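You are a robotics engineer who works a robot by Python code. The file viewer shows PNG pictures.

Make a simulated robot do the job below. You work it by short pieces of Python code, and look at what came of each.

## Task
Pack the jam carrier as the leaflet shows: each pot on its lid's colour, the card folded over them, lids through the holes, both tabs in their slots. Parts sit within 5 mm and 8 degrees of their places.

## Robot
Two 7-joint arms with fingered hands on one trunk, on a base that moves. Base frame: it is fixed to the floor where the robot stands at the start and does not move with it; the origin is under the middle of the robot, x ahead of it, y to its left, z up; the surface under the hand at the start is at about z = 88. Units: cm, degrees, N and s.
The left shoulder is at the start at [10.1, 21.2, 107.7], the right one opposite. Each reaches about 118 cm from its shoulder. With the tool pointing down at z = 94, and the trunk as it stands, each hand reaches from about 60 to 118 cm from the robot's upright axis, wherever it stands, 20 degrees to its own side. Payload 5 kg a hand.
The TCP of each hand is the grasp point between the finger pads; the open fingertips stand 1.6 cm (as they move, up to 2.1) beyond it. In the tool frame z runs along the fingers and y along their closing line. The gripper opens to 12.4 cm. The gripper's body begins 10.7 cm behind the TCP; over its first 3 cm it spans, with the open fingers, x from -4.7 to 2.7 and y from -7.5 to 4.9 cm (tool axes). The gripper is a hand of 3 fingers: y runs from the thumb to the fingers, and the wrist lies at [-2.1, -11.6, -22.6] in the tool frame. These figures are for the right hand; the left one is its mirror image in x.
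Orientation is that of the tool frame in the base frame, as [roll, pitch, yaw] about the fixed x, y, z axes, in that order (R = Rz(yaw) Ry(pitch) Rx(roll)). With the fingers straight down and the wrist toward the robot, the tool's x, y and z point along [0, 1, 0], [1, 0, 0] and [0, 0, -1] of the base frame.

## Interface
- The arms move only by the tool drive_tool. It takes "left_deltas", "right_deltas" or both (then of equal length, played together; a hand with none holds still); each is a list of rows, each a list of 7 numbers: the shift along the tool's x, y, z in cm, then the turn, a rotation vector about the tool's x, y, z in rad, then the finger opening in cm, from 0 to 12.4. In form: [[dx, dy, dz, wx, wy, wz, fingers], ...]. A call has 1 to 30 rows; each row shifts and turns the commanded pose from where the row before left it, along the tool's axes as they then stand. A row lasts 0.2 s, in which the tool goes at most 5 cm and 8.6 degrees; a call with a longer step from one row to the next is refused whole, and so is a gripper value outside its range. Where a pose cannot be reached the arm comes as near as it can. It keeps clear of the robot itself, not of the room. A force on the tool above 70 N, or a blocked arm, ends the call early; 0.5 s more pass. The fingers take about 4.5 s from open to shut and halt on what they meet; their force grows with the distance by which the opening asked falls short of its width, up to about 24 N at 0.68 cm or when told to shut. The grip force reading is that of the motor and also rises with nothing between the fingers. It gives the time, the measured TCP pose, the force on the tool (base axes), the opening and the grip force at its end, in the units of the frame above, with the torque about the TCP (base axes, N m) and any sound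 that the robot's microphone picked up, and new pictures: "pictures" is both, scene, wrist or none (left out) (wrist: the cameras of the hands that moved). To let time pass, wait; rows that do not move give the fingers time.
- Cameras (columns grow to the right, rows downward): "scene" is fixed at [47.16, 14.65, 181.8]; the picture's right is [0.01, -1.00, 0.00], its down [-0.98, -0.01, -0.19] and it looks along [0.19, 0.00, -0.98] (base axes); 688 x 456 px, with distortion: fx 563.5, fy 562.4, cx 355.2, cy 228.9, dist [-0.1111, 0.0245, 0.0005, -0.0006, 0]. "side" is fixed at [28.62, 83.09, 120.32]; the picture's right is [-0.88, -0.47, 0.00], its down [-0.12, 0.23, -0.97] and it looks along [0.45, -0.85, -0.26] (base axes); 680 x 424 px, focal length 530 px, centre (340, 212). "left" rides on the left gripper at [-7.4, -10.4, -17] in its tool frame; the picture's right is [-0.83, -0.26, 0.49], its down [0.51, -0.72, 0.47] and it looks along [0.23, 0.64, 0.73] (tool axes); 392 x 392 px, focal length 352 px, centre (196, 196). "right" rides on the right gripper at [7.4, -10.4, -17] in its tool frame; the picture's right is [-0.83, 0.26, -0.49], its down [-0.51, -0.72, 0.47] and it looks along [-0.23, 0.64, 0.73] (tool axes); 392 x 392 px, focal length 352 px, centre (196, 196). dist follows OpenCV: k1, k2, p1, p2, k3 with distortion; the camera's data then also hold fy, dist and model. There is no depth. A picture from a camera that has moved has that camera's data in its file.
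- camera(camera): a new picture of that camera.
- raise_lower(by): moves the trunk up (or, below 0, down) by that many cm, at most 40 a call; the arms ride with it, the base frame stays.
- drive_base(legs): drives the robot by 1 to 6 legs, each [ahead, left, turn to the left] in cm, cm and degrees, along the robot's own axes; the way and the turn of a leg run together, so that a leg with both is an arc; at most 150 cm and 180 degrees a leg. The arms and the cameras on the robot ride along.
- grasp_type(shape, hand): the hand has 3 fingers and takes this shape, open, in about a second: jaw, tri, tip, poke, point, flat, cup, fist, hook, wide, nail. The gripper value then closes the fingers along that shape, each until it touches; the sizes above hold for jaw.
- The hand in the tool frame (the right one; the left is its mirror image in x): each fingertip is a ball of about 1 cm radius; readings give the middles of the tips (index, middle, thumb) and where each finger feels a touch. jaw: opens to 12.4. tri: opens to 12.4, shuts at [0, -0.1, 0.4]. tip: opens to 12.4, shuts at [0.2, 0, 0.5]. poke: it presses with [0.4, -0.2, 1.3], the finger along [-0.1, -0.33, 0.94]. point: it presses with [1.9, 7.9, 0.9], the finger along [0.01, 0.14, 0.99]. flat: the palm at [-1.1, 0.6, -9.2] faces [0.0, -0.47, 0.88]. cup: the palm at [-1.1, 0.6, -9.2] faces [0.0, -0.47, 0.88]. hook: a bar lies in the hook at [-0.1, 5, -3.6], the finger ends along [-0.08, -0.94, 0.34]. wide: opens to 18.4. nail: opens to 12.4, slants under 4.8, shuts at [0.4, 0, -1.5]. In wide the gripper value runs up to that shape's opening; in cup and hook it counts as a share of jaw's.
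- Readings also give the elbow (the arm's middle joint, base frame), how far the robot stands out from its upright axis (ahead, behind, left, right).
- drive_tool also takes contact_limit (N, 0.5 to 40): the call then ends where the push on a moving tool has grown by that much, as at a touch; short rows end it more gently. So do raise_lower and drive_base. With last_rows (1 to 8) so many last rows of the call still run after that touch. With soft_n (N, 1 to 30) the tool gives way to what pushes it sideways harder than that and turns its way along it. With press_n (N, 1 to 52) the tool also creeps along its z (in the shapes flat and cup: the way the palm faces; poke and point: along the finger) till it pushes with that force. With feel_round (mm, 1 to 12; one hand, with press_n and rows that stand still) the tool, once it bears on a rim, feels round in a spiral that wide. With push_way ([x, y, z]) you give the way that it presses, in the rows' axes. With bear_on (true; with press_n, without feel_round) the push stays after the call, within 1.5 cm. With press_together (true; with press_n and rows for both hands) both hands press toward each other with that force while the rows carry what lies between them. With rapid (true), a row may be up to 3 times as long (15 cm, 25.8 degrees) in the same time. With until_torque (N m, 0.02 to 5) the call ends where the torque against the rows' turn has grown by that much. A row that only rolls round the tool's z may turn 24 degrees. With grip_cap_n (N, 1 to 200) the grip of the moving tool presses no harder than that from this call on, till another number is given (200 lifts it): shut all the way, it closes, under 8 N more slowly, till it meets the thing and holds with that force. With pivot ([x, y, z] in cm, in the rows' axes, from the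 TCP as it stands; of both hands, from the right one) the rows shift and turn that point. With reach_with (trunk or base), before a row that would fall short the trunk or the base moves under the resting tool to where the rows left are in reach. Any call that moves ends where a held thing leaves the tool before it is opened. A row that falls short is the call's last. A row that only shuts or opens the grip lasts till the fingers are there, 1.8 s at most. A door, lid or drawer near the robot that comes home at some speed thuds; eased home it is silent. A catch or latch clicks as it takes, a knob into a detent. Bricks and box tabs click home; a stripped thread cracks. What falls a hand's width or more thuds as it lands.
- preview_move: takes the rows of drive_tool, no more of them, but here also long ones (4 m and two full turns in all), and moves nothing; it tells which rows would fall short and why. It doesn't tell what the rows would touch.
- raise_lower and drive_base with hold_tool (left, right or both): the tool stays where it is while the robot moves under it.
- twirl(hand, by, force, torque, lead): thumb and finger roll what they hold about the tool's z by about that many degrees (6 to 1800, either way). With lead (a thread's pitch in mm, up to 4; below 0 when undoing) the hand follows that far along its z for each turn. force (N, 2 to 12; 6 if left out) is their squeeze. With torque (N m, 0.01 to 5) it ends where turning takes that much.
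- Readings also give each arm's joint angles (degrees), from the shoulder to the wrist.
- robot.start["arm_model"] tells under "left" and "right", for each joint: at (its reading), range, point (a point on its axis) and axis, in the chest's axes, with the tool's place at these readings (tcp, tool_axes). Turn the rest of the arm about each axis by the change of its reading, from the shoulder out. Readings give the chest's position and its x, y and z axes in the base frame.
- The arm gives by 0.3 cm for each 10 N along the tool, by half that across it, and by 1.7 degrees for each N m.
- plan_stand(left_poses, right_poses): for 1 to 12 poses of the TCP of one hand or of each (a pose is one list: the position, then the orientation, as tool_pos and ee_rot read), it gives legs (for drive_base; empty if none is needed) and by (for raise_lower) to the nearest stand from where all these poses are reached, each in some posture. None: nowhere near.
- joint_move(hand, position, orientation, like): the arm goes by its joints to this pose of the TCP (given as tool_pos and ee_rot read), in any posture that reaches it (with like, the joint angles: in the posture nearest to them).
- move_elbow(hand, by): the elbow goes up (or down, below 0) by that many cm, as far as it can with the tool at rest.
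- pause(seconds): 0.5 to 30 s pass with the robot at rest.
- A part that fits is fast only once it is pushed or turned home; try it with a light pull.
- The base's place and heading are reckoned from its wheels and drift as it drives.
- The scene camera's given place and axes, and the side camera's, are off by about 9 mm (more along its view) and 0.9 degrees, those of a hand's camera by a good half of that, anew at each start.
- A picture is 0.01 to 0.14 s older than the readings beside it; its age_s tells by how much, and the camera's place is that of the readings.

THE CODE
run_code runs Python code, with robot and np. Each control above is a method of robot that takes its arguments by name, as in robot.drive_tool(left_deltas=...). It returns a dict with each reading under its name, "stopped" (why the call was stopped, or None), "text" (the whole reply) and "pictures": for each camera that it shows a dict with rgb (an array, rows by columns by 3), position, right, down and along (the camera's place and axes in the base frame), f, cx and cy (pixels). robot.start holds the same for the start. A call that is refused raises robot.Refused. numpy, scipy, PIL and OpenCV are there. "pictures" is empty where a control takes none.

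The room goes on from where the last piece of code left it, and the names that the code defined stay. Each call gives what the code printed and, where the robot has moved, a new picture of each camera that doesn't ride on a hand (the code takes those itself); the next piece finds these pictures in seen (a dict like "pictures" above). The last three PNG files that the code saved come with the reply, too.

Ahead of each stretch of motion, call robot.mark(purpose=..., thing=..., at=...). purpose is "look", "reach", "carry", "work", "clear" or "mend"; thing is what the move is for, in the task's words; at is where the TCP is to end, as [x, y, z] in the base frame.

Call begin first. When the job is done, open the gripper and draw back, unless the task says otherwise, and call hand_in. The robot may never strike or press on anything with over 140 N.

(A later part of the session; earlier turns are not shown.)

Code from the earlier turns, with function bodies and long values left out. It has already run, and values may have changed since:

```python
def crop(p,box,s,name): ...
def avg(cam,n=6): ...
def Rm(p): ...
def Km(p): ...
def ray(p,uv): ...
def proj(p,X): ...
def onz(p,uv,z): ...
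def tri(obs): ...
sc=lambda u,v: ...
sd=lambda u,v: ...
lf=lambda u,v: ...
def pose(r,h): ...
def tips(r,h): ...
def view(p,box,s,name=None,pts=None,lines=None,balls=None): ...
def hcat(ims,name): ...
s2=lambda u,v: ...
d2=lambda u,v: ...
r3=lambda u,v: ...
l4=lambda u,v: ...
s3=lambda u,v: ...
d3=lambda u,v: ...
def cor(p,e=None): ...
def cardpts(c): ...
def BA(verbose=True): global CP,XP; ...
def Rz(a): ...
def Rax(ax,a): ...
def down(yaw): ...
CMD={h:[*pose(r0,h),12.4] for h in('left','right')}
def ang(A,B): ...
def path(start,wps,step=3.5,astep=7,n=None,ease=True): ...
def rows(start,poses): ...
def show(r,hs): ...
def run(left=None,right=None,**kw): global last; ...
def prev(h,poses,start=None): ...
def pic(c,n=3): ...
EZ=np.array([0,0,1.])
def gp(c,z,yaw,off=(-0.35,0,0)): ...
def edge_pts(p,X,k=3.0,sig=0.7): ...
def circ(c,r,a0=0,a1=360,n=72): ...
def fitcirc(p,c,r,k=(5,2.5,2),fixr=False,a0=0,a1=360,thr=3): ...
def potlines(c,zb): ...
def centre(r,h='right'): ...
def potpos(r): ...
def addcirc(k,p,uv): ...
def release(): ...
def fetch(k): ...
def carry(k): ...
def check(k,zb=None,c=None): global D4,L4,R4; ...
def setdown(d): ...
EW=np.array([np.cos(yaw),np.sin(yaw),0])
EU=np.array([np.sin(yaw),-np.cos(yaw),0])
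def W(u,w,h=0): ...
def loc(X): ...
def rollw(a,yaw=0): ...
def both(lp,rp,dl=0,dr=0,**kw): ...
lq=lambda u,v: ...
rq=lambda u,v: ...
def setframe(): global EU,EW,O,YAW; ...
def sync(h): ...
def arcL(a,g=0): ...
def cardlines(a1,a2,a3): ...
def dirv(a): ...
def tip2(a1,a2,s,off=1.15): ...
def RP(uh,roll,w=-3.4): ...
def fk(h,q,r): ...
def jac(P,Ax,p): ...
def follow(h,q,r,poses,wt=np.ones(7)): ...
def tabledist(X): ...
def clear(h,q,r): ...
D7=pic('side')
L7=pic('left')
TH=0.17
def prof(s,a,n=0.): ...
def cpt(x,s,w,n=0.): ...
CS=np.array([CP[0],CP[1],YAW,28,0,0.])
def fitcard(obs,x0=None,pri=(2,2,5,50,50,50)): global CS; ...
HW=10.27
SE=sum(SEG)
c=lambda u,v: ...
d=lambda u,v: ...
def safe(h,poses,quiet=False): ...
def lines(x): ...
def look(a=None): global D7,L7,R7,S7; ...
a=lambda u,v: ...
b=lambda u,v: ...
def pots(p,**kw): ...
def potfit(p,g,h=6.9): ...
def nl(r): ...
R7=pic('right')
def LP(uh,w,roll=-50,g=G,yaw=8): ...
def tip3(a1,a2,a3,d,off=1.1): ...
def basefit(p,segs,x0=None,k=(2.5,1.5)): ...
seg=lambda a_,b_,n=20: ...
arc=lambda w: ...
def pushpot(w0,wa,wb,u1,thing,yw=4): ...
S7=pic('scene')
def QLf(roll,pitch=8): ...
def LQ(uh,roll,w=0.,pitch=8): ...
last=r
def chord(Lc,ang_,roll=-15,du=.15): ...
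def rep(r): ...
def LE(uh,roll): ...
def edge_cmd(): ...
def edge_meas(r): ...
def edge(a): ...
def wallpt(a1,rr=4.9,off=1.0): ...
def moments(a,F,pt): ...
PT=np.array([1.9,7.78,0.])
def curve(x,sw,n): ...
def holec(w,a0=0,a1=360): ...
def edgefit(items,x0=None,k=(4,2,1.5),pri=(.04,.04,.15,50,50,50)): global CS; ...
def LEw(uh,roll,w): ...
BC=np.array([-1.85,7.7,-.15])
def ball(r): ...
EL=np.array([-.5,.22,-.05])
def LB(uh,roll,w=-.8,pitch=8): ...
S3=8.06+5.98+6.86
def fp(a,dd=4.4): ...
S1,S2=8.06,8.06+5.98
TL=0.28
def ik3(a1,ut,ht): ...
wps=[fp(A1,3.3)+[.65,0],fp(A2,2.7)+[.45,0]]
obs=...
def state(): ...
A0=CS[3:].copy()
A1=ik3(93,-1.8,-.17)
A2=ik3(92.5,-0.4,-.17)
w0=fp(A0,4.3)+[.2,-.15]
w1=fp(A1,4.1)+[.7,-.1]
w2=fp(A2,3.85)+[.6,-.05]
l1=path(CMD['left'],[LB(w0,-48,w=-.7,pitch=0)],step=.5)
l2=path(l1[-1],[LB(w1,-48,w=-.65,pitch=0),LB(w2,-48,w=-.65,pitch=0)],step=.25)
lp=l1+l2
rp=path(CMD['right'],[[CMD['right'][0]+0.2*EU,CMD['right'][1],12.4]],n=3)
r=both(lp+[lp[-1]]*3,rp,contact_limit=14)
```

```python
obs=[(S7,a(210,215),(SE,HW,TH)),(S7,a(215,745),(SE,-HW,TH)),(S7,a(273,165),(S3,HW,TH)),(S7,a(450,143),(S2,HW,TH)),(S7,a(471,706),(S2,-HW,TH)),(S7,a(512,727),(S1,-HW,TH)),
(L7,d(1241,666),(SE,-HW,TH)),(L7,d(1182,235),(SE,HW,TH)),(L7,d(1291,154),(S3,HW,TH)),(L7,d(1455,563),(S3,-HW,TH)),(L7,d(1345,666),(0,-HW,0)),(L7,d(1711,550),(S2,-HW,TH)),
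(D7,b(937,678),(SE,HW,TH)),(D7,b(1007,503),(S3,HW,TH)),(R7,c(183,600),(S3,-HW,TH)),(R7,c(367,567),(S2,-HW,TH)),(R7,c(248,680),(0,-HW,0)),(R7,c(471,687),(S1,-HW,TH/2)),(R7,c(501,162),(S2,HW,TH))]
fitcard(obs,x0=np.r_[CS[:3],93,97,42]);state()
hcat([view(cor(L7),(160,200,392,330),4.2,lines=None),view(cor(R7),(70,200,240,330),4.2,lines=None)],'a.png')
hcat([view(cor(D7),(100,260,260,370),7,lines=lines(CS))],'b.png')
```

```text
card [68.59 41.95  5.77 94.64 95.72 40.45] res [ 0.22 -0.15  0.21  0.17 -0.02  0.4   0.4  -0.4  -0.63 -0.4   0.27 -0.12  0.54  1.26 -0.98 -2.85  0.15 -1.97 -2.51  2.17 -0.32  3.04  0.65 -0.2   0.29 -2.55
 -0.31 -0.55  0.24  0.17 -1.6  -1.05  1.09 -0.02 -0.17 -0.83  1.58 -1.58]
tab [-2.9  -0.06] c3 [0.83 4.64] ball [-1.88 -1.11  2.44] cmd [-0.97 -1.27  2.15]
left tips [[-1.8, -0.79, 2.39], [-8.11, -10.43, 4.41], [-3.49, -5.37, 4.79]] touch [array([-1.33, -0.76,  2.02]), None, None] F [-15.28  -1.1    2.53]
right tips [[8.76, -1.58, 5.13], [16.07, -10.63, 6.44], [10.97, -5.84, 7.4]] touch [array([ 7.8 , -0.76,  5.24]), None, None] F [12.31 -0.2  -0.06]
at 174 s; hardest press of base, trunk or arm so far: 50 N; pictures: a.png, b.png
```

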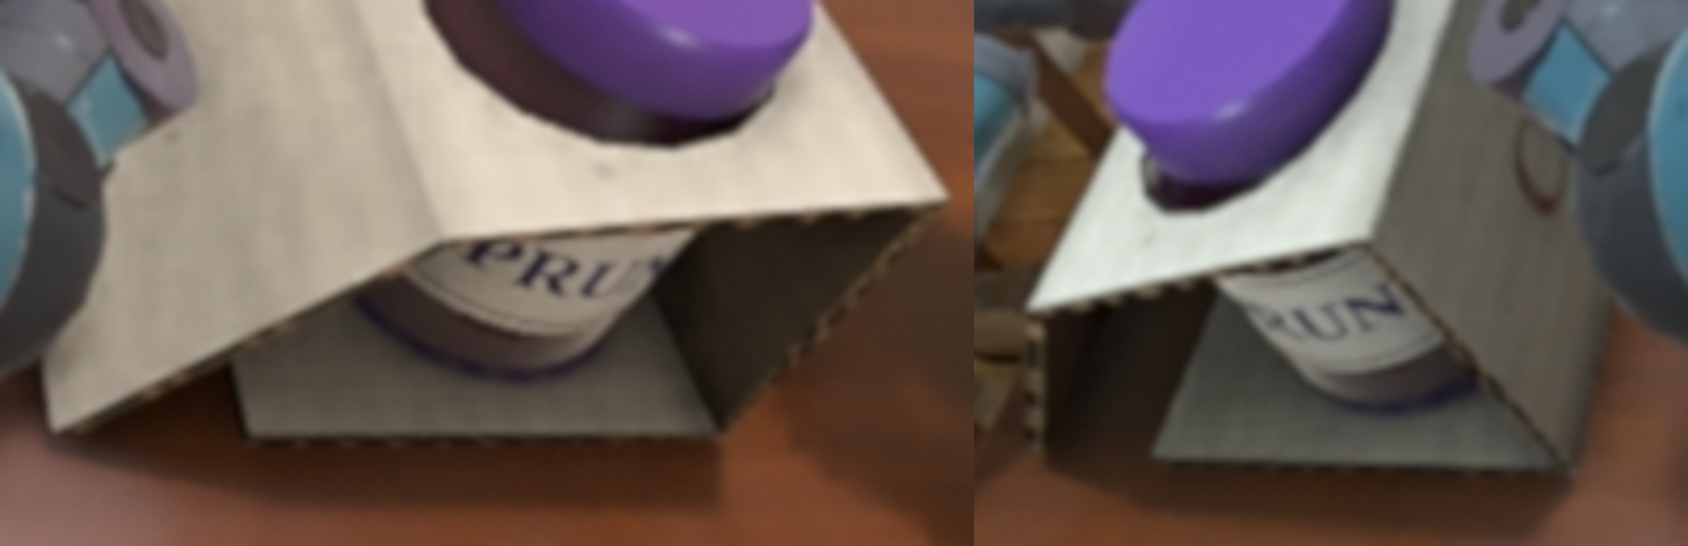

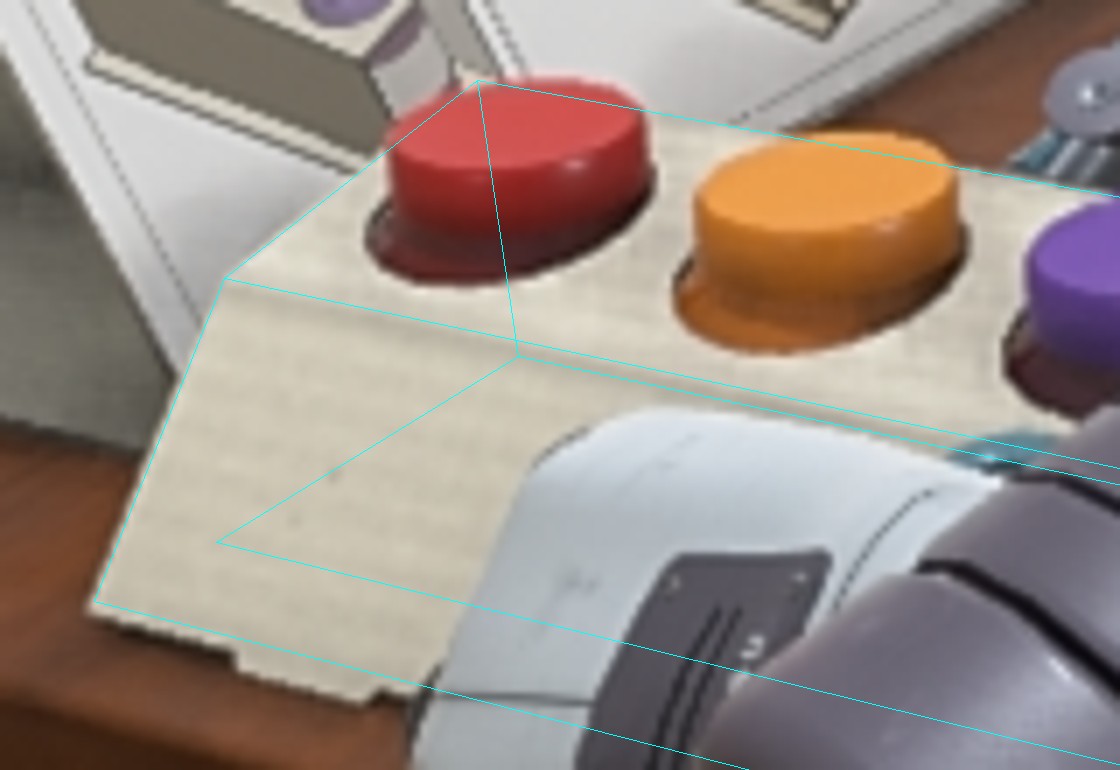

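```python
TL=.35
A0=CS[3:].copy();A1=ik3(93.5,-1.7,-.17);A2=ik3(91.5,-0.2,-.17);print(A1,A2)
w0=fp(A0,4.95)+[.25,-.17];w1=fp(A1,4.9)+[.65,-.15];w2=fp(A2,4.7)+[.5,-.1]
print(w0,w1,w2)
l1=path(CMD['left'],[LB(w0,-46,w=-1.2,pitch=0)],step=.5)
l2=path(l1[-1],[LB(w1,-46,w=-1.2,pitch=0),LB(w2,-46,w=-1.15,pitch=0)],step=.2)
lp=l1+l2
sh=lambda h,du,dw=0,dh=0:[CMD[h][0]+du*EU+dw*EW+dh*EZ,CMD[h][1],12.4]
r1=path(CMD['right'],[sh('right',.4)],n=3);k=len(l2)//2
rp=r1+[r1[-1]]*(len(lp)-3-k)+path(r1[-1],[sh('right',.8)],n=k)
safe('left',lp);print(len(lp))
robot.mark(purpose='work',thing='card: fold the end panel toward the slots',at=list(lp[-1][0]))
r=both(lp+[lp[-1]]*3,rp);rep(r);print(ball(r),r['right_force'])
look(A2)
```

```text
[93.5  91.08 59.71] [91.5  89.51 76.35]
[-2.89  1.32] [-1.6   1.24] [-0.54  1.32]
left min table clearance 14.6 end q [ 18.11  71.91  25.16 113.24 100.9  -50.38  30.44] elbow [ 4.02 66.99 93.98] wrist [ 46.81  59.   102.18]
20
t 179.0 stopped None {'left_touch': [[-2.09, 8.14, 0.77], None, None], 'right_touch': [[2.49, 8.52, 0.83], None, None]}
left [59.82 43.48 88.5 ] err [-0.3   0.92  0.45] 2.95 F [-0.9, 16.9, 5.8] T [-0.25, -0.53, 1.4] w 0.04 gf 0.1 tips [[-1.78, 7.94, 0.02], [1.34, -0.92, -6.86], [-2.29, 3.65, -3.26]] J [15.4, 70.1, 29.1, 114.4, 98.3, -50.1, 32.9]
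right [60.07 30.72 91.74] err [ 0.14 -0.38  0.27] 2.32 F [0.3, -13.2, -1.1] T [0.28, 0.01, -1.06] w 0.0 gf 0.0 tips [[1.88, 7.69, 0.02], [-1.44, -0.94, -7.02], [2.31, 3.68, -3.22]] J [124.3, 19.5, -94.0, 115.8, 29.1, -49.1, 136.7]
F local [-16.88  -0.     6.66] tip [-1.54 -0.61  1.8 ] []
[-1.6  -0.86  1.97] [0.3, -13.2, -1.1]
at 179 s; hardest press of base, trunk or arm so far: 50 N; pictures: scene, side, a.png, b.png
```

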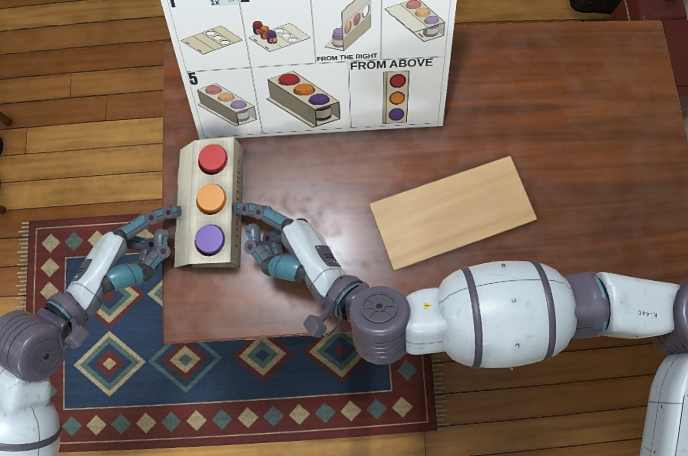

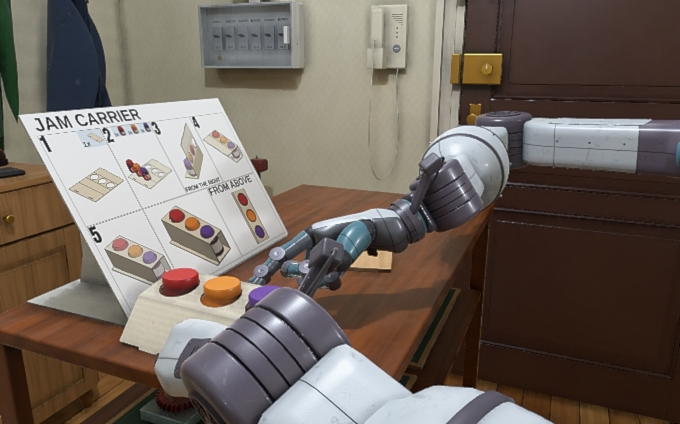

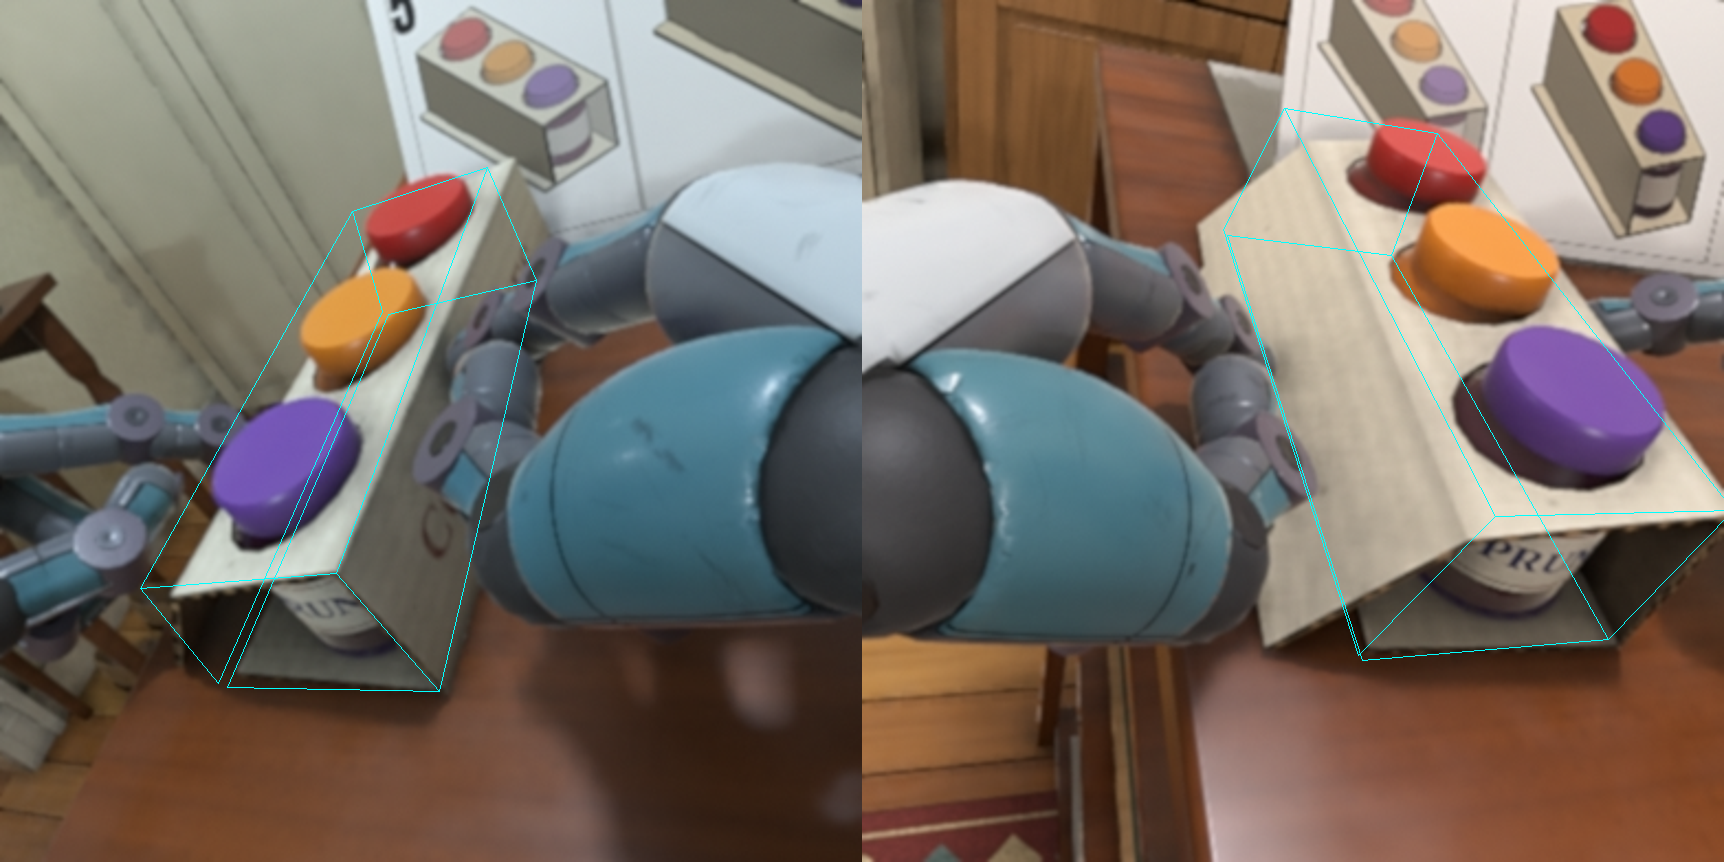

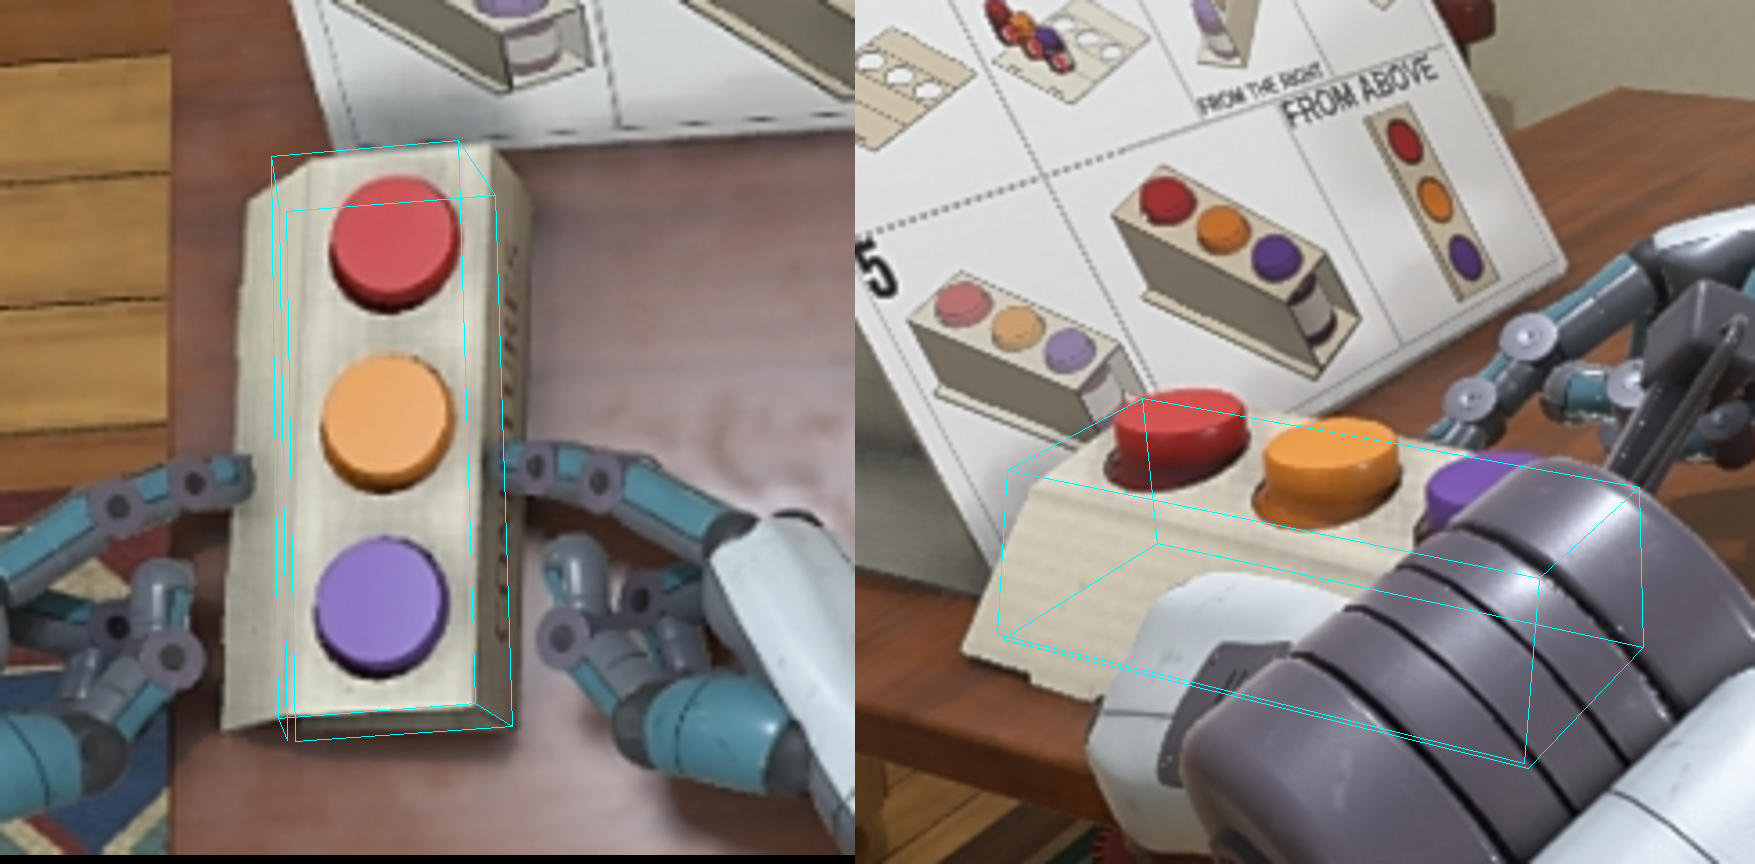

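```python
obs=[(S7,a(248,200),(SE,HW,TH)),(S7,a(220,731),(SE,-HW,TH)),(S7,a(313,158),(S3,HW,TH)),(S7,a(490,145),(S2,HW,TH)),(S7,a(475,708),(S2,-HW,TH)),(S7,a(515,731),(S1,-HW,TH)),
(L7,d(1264,647),(SE,-HW,TH)),(L7,d(1198,226),(SE,HW,TH)),(L7,d(1307,140),(S3,HW,TH)),(L7,d(1470,538),(S3,-HW,TH)),(L7,d(1370,647),(0,-HW,0)),
(D7,b(961,653),(SE,HW,TH)),(D7,b(1031,484),(S3,HW,TH)),(R7,c(170,596),(S3,-HW,TH)),(R7,c(343,571),(S2,-HW,TH)),(R7,c(238,676),(0,-HW,0)),(R7,c(447,692),(S1,-HW,TH/2)),(R7,c(513,158),(S2,HW,TH))]
fitcard(obs,x0=np.r_[CS[:3],93,97,42]);state()
lp=path(CMD['left'],[sh('left',.05,0,.22),sh('left',.25,-.1,.3)],n=5)
robot.mark(purpose='work',thing='card: fold the end panel toward the slots',at=list(lp[-1][0]))
r=run(left=lp+[lp[-1]]*3);rep(r);print(ball(r),r['right_force'])
look(CS[3:])
```

```text
card [69.04 41.12  2.5  94.7  96.8  39.54] res [ 0.61  0.04  1.31  0.03  0.17 -0.15  0.38 -0.98  0.27 -0.59  1.32 -0.64  1.88 -1.23 -0.88 -2.13 -1.48 -0.67 -0.24  0.15 -0.28 -1.01  0.04 -1.11 -0.07  0.73
  1.05  2.27 -2.53  2.28 -0.45 -0.03  0.15  1.22  0.16  1.2 ]
tab [-2.9  -0.27] c3 [0.85 4.51] ball [-2.41 -1.36  1.97] cmd [-1.33 -1.59  1.32]
left tips [[-2.36, -1.11, 1.8], [-8.53, -10.71, 4.12], [-3.92, -5.63, 4.35]] touch [array([-1.63, -0.82,  1.52]), None, None] F [-16.85  -0.96   6.66]
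right tips [[8.74, -1.76, 5.19], [16.61, -10.22, 6.41], [11.26, -5.72, 7.37]] touch [array([ 7.71, -0.95,  5.24]), None, None] F [12.41 -0.29 -0.3 ]
t 181.2 stopped None {'left_touch': [[-2.82, 8.32, 0.82], None, None], 'right_touch': [[2.63, 8.31, 0.79], None, None]}
left [59.75 42.99 88.63] err [-0.28  0.69  0.28] 2.19 F [0.4, 11.5, 5.9] T [-0.22, -0.51, 0.92] w 0.04 gf 0.0 tips [[-2.25, 7.56, -0.05], [1.34, -0.92, -6.86], [-2.29, 3.65, -3.26]] J [15.9, 70.6, 28.6, 114.5, 98.9, -50.2, 32.6]
F local [-13.24   1.77   5.24] tip [-1.45 -1.56  2.29] []
[-1.81 -1.45  2.08] [0.3, -7.8, -1.2]
at 181 s; hardest press of base, trunk or arm so far: 50 N; pictures: scene, side, a.png, b.png
```

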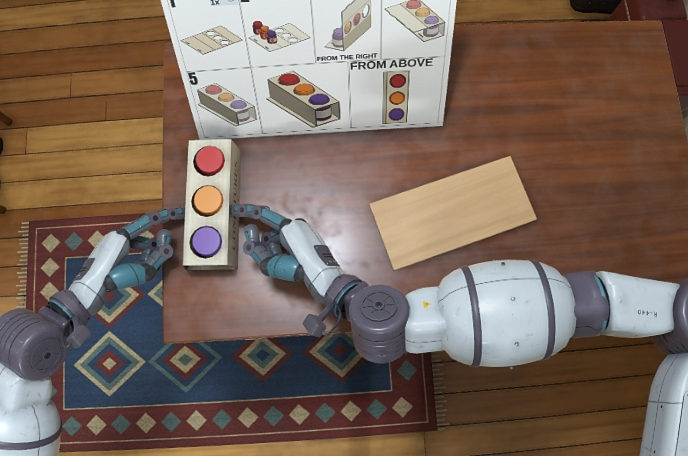

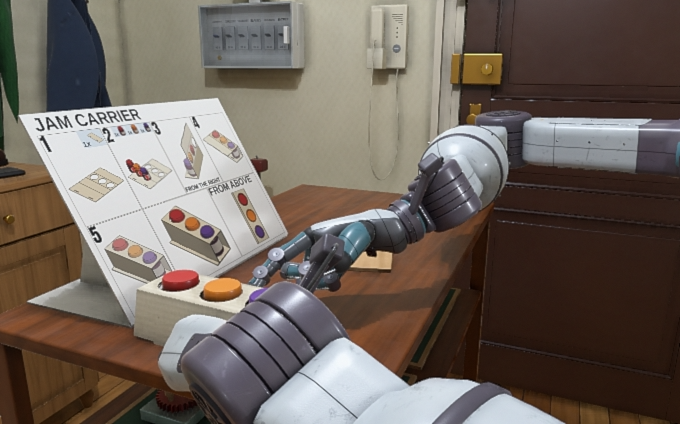

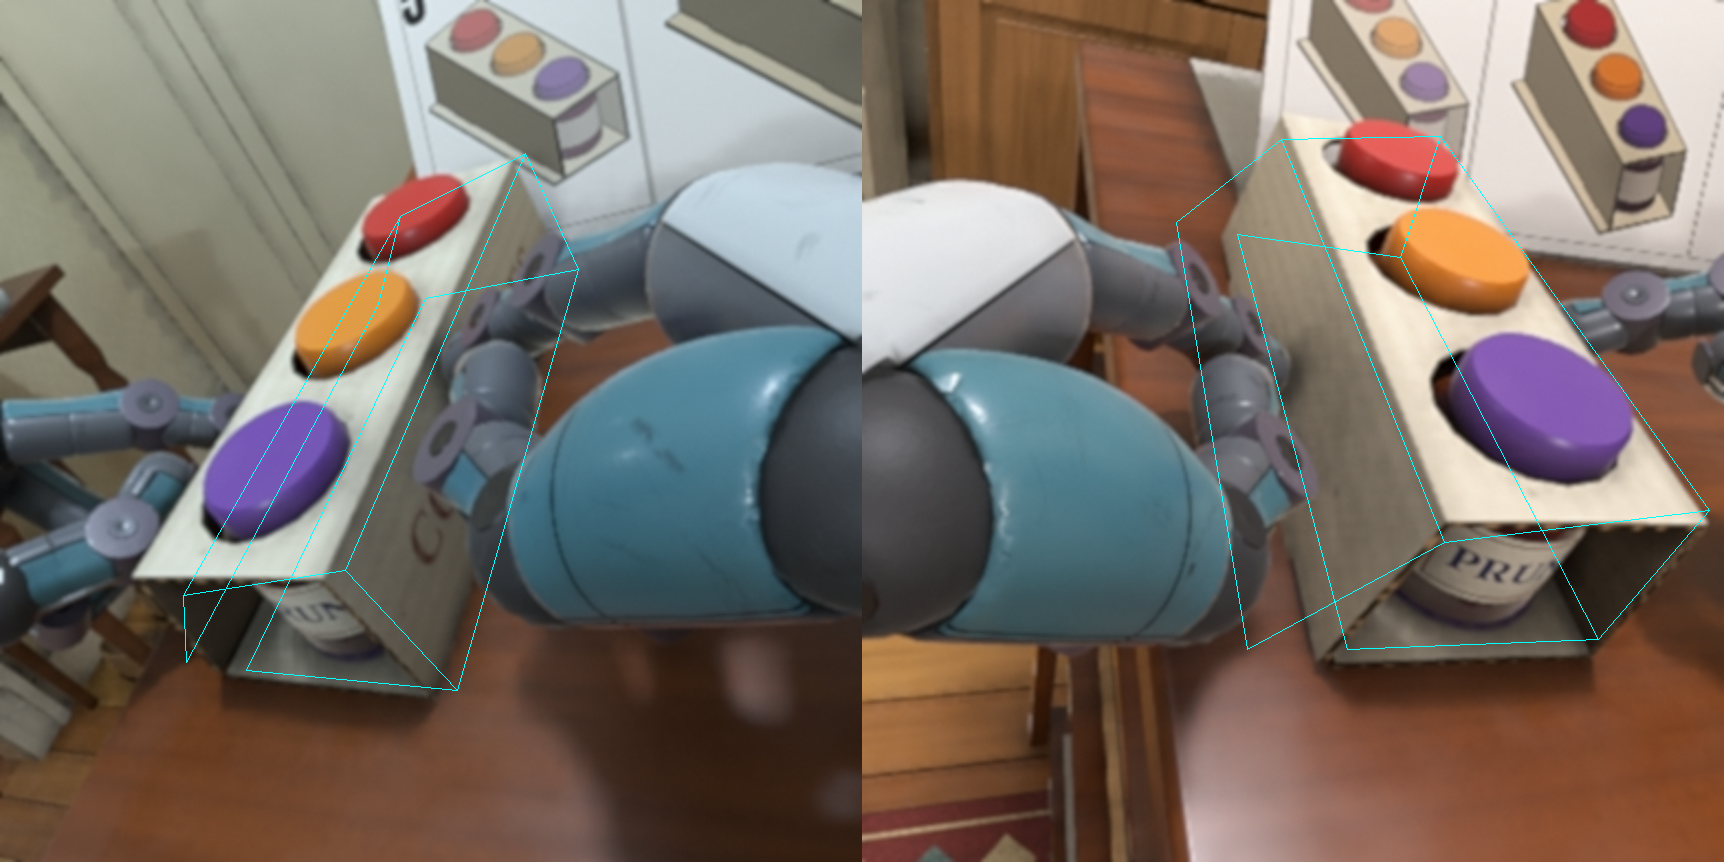

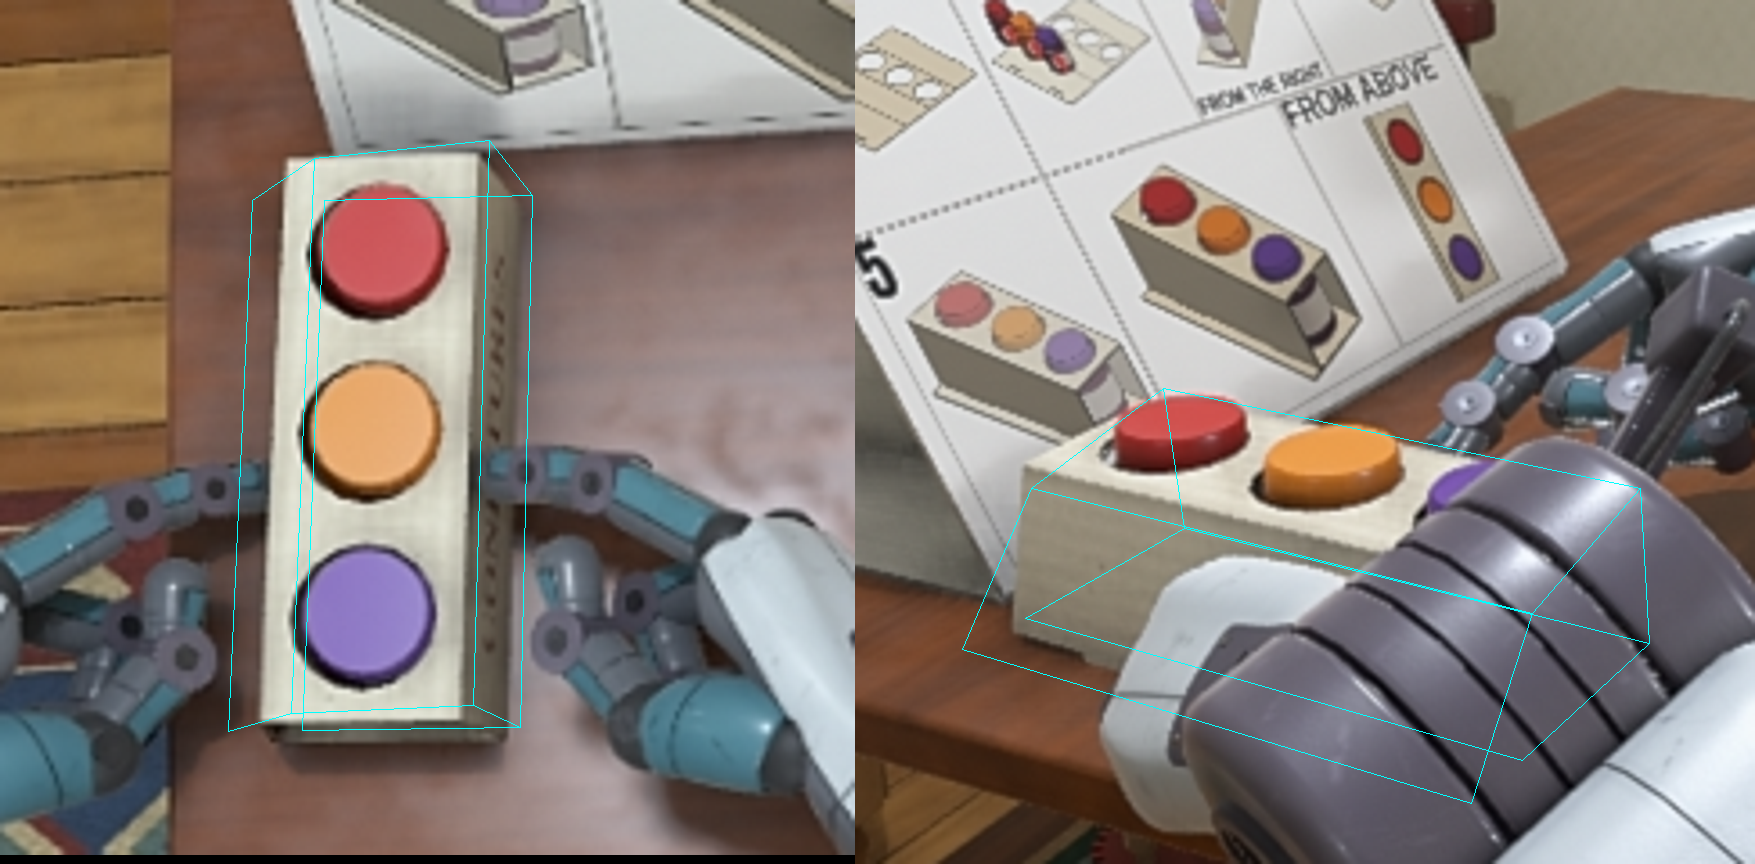

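```python
obs=[(S7,a(286,158),(S3,HW,TH)),(S7,a(477,153),(S2,HW,TH)),(S7,a(260,721),(S3,-HW,TH)),(S7,a(461,719),(S2,-HW,TH)),(S7,a(505,741),(S1,-HW,TH)),
(L7,d(1316,660),(SE,-HW,TH)),(L7,d(1222,238),(SE,HW,TH)),(L7,d(1283,118),(S3,HW,TH)),(L7,d(1445,521),(S3,-HW,TH)),(L7,d(1707,524),(S2,-HW,TH)),(L7,d(1594,655),(S1,-HW,TH/2)),
(D7,b(1014,632),(SE,HW,TH)),(D7,b(1022,466),(S3,HW,TH)),(R7,c(133,577),(S3,-HW,TH)),(R7,c(322,577),(S2,-HW,TH)),(R7,c(227,673),(0,-HW,0)),(R7,c(433,699),(S1,-HW,TH/2)),(R7,c(512,160),(S2,HW,TH))]
fitcard(obs,x0=np.r_[CS[:3],93,88,76]);state();print(last['text'])
hcat([view(cor(L7),(190,220,392,320),5,lines=None),view(cor(R7),(55,240,220,330),5,lines=None)],'a.png')
hcat([view(cor(L7),(190,220,392,320),5,lines=lines(CS)+[circ(W(4.64,-6.62,0),2.7)]),view(cor(S7),(170,130,250,280),5.5,lines=[circ(W(4.64,w,6.9),2.17) for w in(-6.62,0,6.62)])],'b.png')
```

```text
card [68.65 41.64  2.11 94.29 87.72 77.49] res [ 0.94 -0.33  0.58 -0.26  0.26 -0.28 -0.33 -0.28 -0.19 -0.26  0.38  0.48 -0.72 -1.8  -2.36 -2.96 -0.63  0.06 -1.3  -0.03 -2.87 -0.69  0.15 -1.11  0.43 -0.51
  0.94  2.29  0.54  3.47  0.14  2.12  0.68  1.62  1.48  0.11]
tab [-0.27 -0.35] c3 [0.76 5.64] ball [-1.27 -1.09  2.08] cmd [-0.53 -1.32  1.62]
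left tips [[-0.91, -1.2, 2.29], [-7.44, -10.39, 4.27], [-2.8, -5.35, 4.48]] touch [array([ 0.04, -0.34,  2.12]), None, None] F [-13.25   1.68   5.24]
right tips [[9.0, -1.44, 5.2], [17.1, -9.56, 6.34], [11.66, -5.16, 7.28]] touch [array([ 7.99, -0.67,  5.29]), None, None] F [10.85 -0.16 -0.21]
clock: 181.2
left_tool_pos: [59.75, 42.99, 88.63]
left_ee_rot: [178.7, 46.3, 96.8]
left_force: [0.4, 11.5, 5.9]
left_mean force: [1.19, 13.3, 5.24]
left_torque: [-0.22, -0.51, 0.92]
left_width: 0.04
left_grasp_force: 0.0
left_shape: point
left_fingertips: [[-2.25, 7.56, -0.05], [1.34, -0.92, -6.86], [-2.29, 3.65, -3.26]]
left_touch: [[-2.82, 8.32, 0.82], -, -]
left_joint angles: [15.9, 70.6, 28.6, 114.5, 98.9, -50.2, 32.6]
left_elbow: [2.84, 66.4, 93.13]
right_tool_pos: [60.16, 30.85, 91.66]
right_ee_rot: [179.7, -55.4, 94.7]
right_force: [0.3, -7.8, -1.2]
right_mean force: [0.24, -10.85, -0.21]
right_torque: [0.1, 0.13, -0.68]
right_width: 11.92
right_grasp_force: 0.0
right_shape: point
right_fingertips: [[2.01, 7.5, 0.03], [-1.44, -0.94, -7.02], [2.31, 3.68, -3.22]]
right_touch: [[2.63, 8.31, 0.79], -, -]
right_joint angles: [124.5, 19.4, -94.1, 115.5, 29.6, -48.4, 136.2]
right_elbow: [51.22, -34.07, 105.66]
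left joints allow a turn about the tool's z of: [190.0, -180.0]
trunk travel left (down, up): [-26.5, 29.9]
robot x, y, heading: [-5.51, 0.03, -0.1]
stands out: [73.9, 29.9, 75.2, 40.5]
chest position: [3.41, -0.16, 108.7]
chest axes: [[0.8024, -0.0021, -0.5968], [0.0027, 1.0, 0.0], [0.5968, -0.0016, 0.8024]]
hardest press of base, trunk or arm so far: 50 N
stops so far: 2
at 181 s; hardest press of base, trunk or arm so far: 50 N; pictures: a.png, b.png
```

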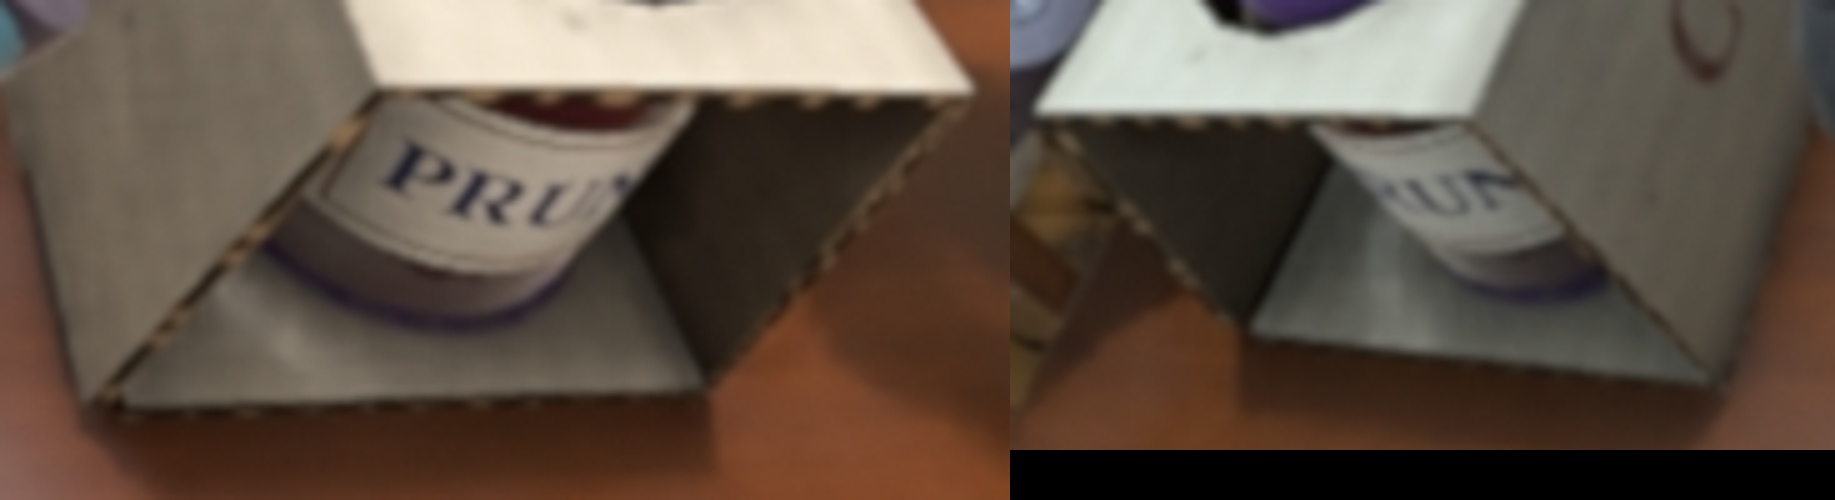

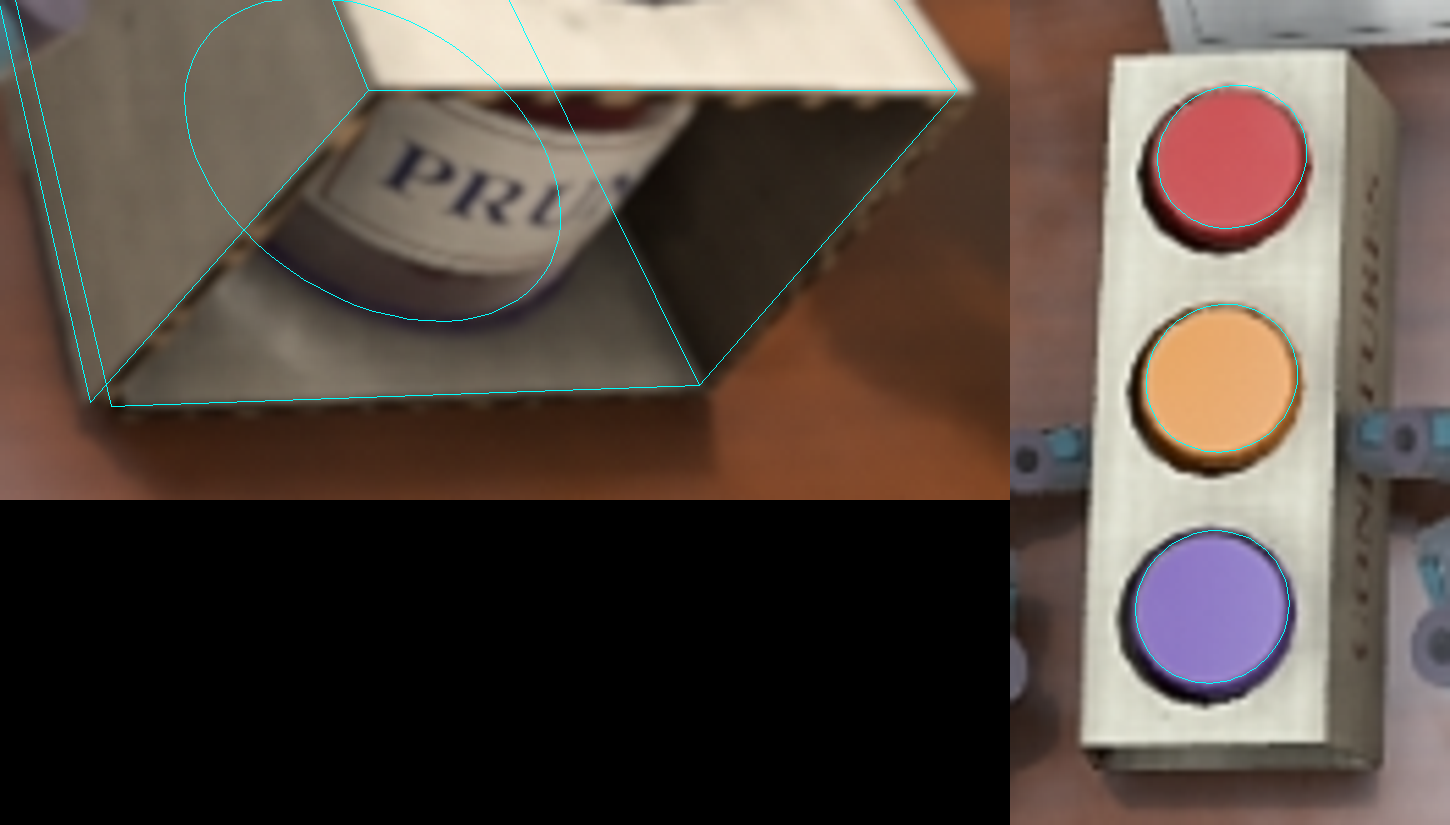

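```python
last=robot.pause(seconds=.6);state();print(last['left_fingertips'],last['right_fingertips'],loc(CMD['right'][0]+CMD['right'][1]@PT))
```

```text
tab [-0.27 -0.35] c3 [0.76 5.64] ball [-1.1  -1.05  2.07] cmd [-0.53 -1.32  1.62]
left tips [[-0.84, -1.13, 1.99], [-7.35, -10.31, 4.25], [-2.67, -5.3, 4.47]] touch [array([-0.01, -0.36,  1.91]), None, None] F [-8.4   1.07  6.29]
right tips [[8.85, -1.59, 5.03], [16.97, -9.73, 6.36], [11.51, -5.35, 7.28]] touch [array([ 7.78, -0.76,  5.27]), None, None] F [ 7.55 -0.31 -0.73]
[[-1.97, 7.59, 0.09], [1.34, -0.92, -6.86], [-2.29, 3.65, -3.26]] [[1.88, 7.55, 0.12], [-1.44, -0.94, -7.02], [2.31, 3.68, -3.22]] [ 8.59 -1.41  4.91]
at 182 s; hardest press of base, trunk or arm so far: 50 N; pictures: scene, side
```

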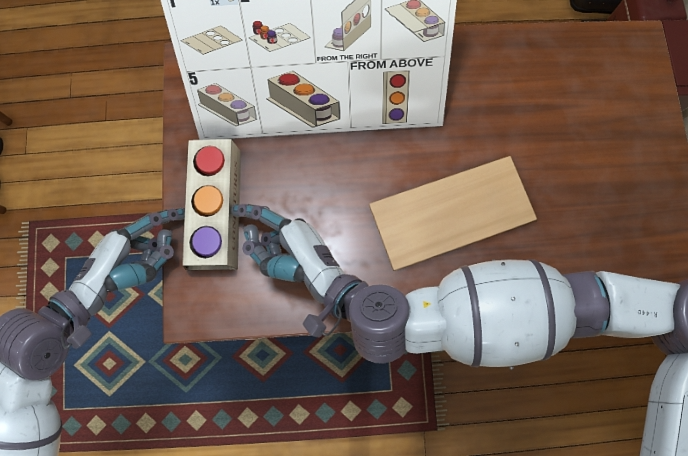

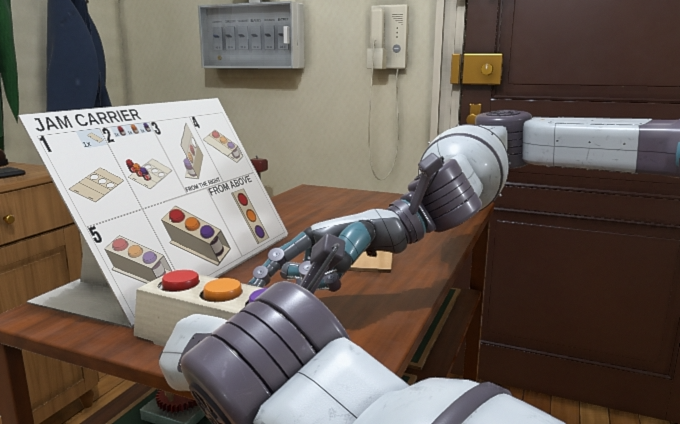

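```python
lp=path(CMD['left'],[sh('left',.02,.03,.6),sh('left',.25,.05,1.2)],n=7)
rp=path(CMD['right'],[sh('right',.3)],n=7)
robot.mark(purpose='work',thing='card: bring the tabs over the slots',at=list(lp[-1][0]))
r=both(lp+[lp[-1]]*4,rp);rep(r);state()
look(CS[3:])
```

```text
t 184.7 stopped None {'left_touch': [[-2.73, 8.36, 0.77], None, None], 'right_touch': [[2.48, 8.58, 0.8], None, None]}
left [59.56 42.41 89.52] err [-0.53  0.36 -0.03] 0.57 F [-0.7, 3.1, -0.7] T [-0.04, 0.0, 0.27] w 0.0 gf 0.1 tips [[-2.0, 7.57, 0.09], [1.34, -0.92, -6.86], [-2.29, 3.65, -3.26]] J [16.7, 72.1, 28.3, 114.5, 100.2, -51.5, 32.8]
right [60.02 30.65 91.64] err [ 0.07 -0.15  0.17] 1.12 F [-0.6, -4.0, 0.1] T [0.14, -0.04, -0.35] w 0.0 gf 0.0 tips [[1.85, 7.79, -0.03], [-1.44, -0.94, -7.02], [2.31, 3.68, -3.22]] J [124.6, 19.7, -94.3, 115.5, 29.9, -47.4, 135.5]
F local [-4.2  -0.49 -1.29] tip [-0.21 -1.4   2.77] []
tab [-0.27 -0.35] c3 [0.76 5.64] ball [-0.5  -1.29  2.83] cmd [-0.28 -1.27  2.82]
left tips [[-0.21, -1.4, 2.77], [-6.88, -10.4, 5.22], [-2.12, -5.46, 5.31]] touch [array([ 0.72, -0.53,  2.82]), None, None] F [-4.2  -0.49 -1.29]
right tips [[9.24, -1.31, 5.1], [17.29, -9.65, 6.33], [11.81, -5.3, 7.27]] touch [array([ 8.17, -0.57,  5.15]), None, None] F [ 4.27 -0.57  0.51]
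at 185 s; hardest press of base, trunk or arm so far: 50 N; pictures: scene, side, a.png, b.png
```

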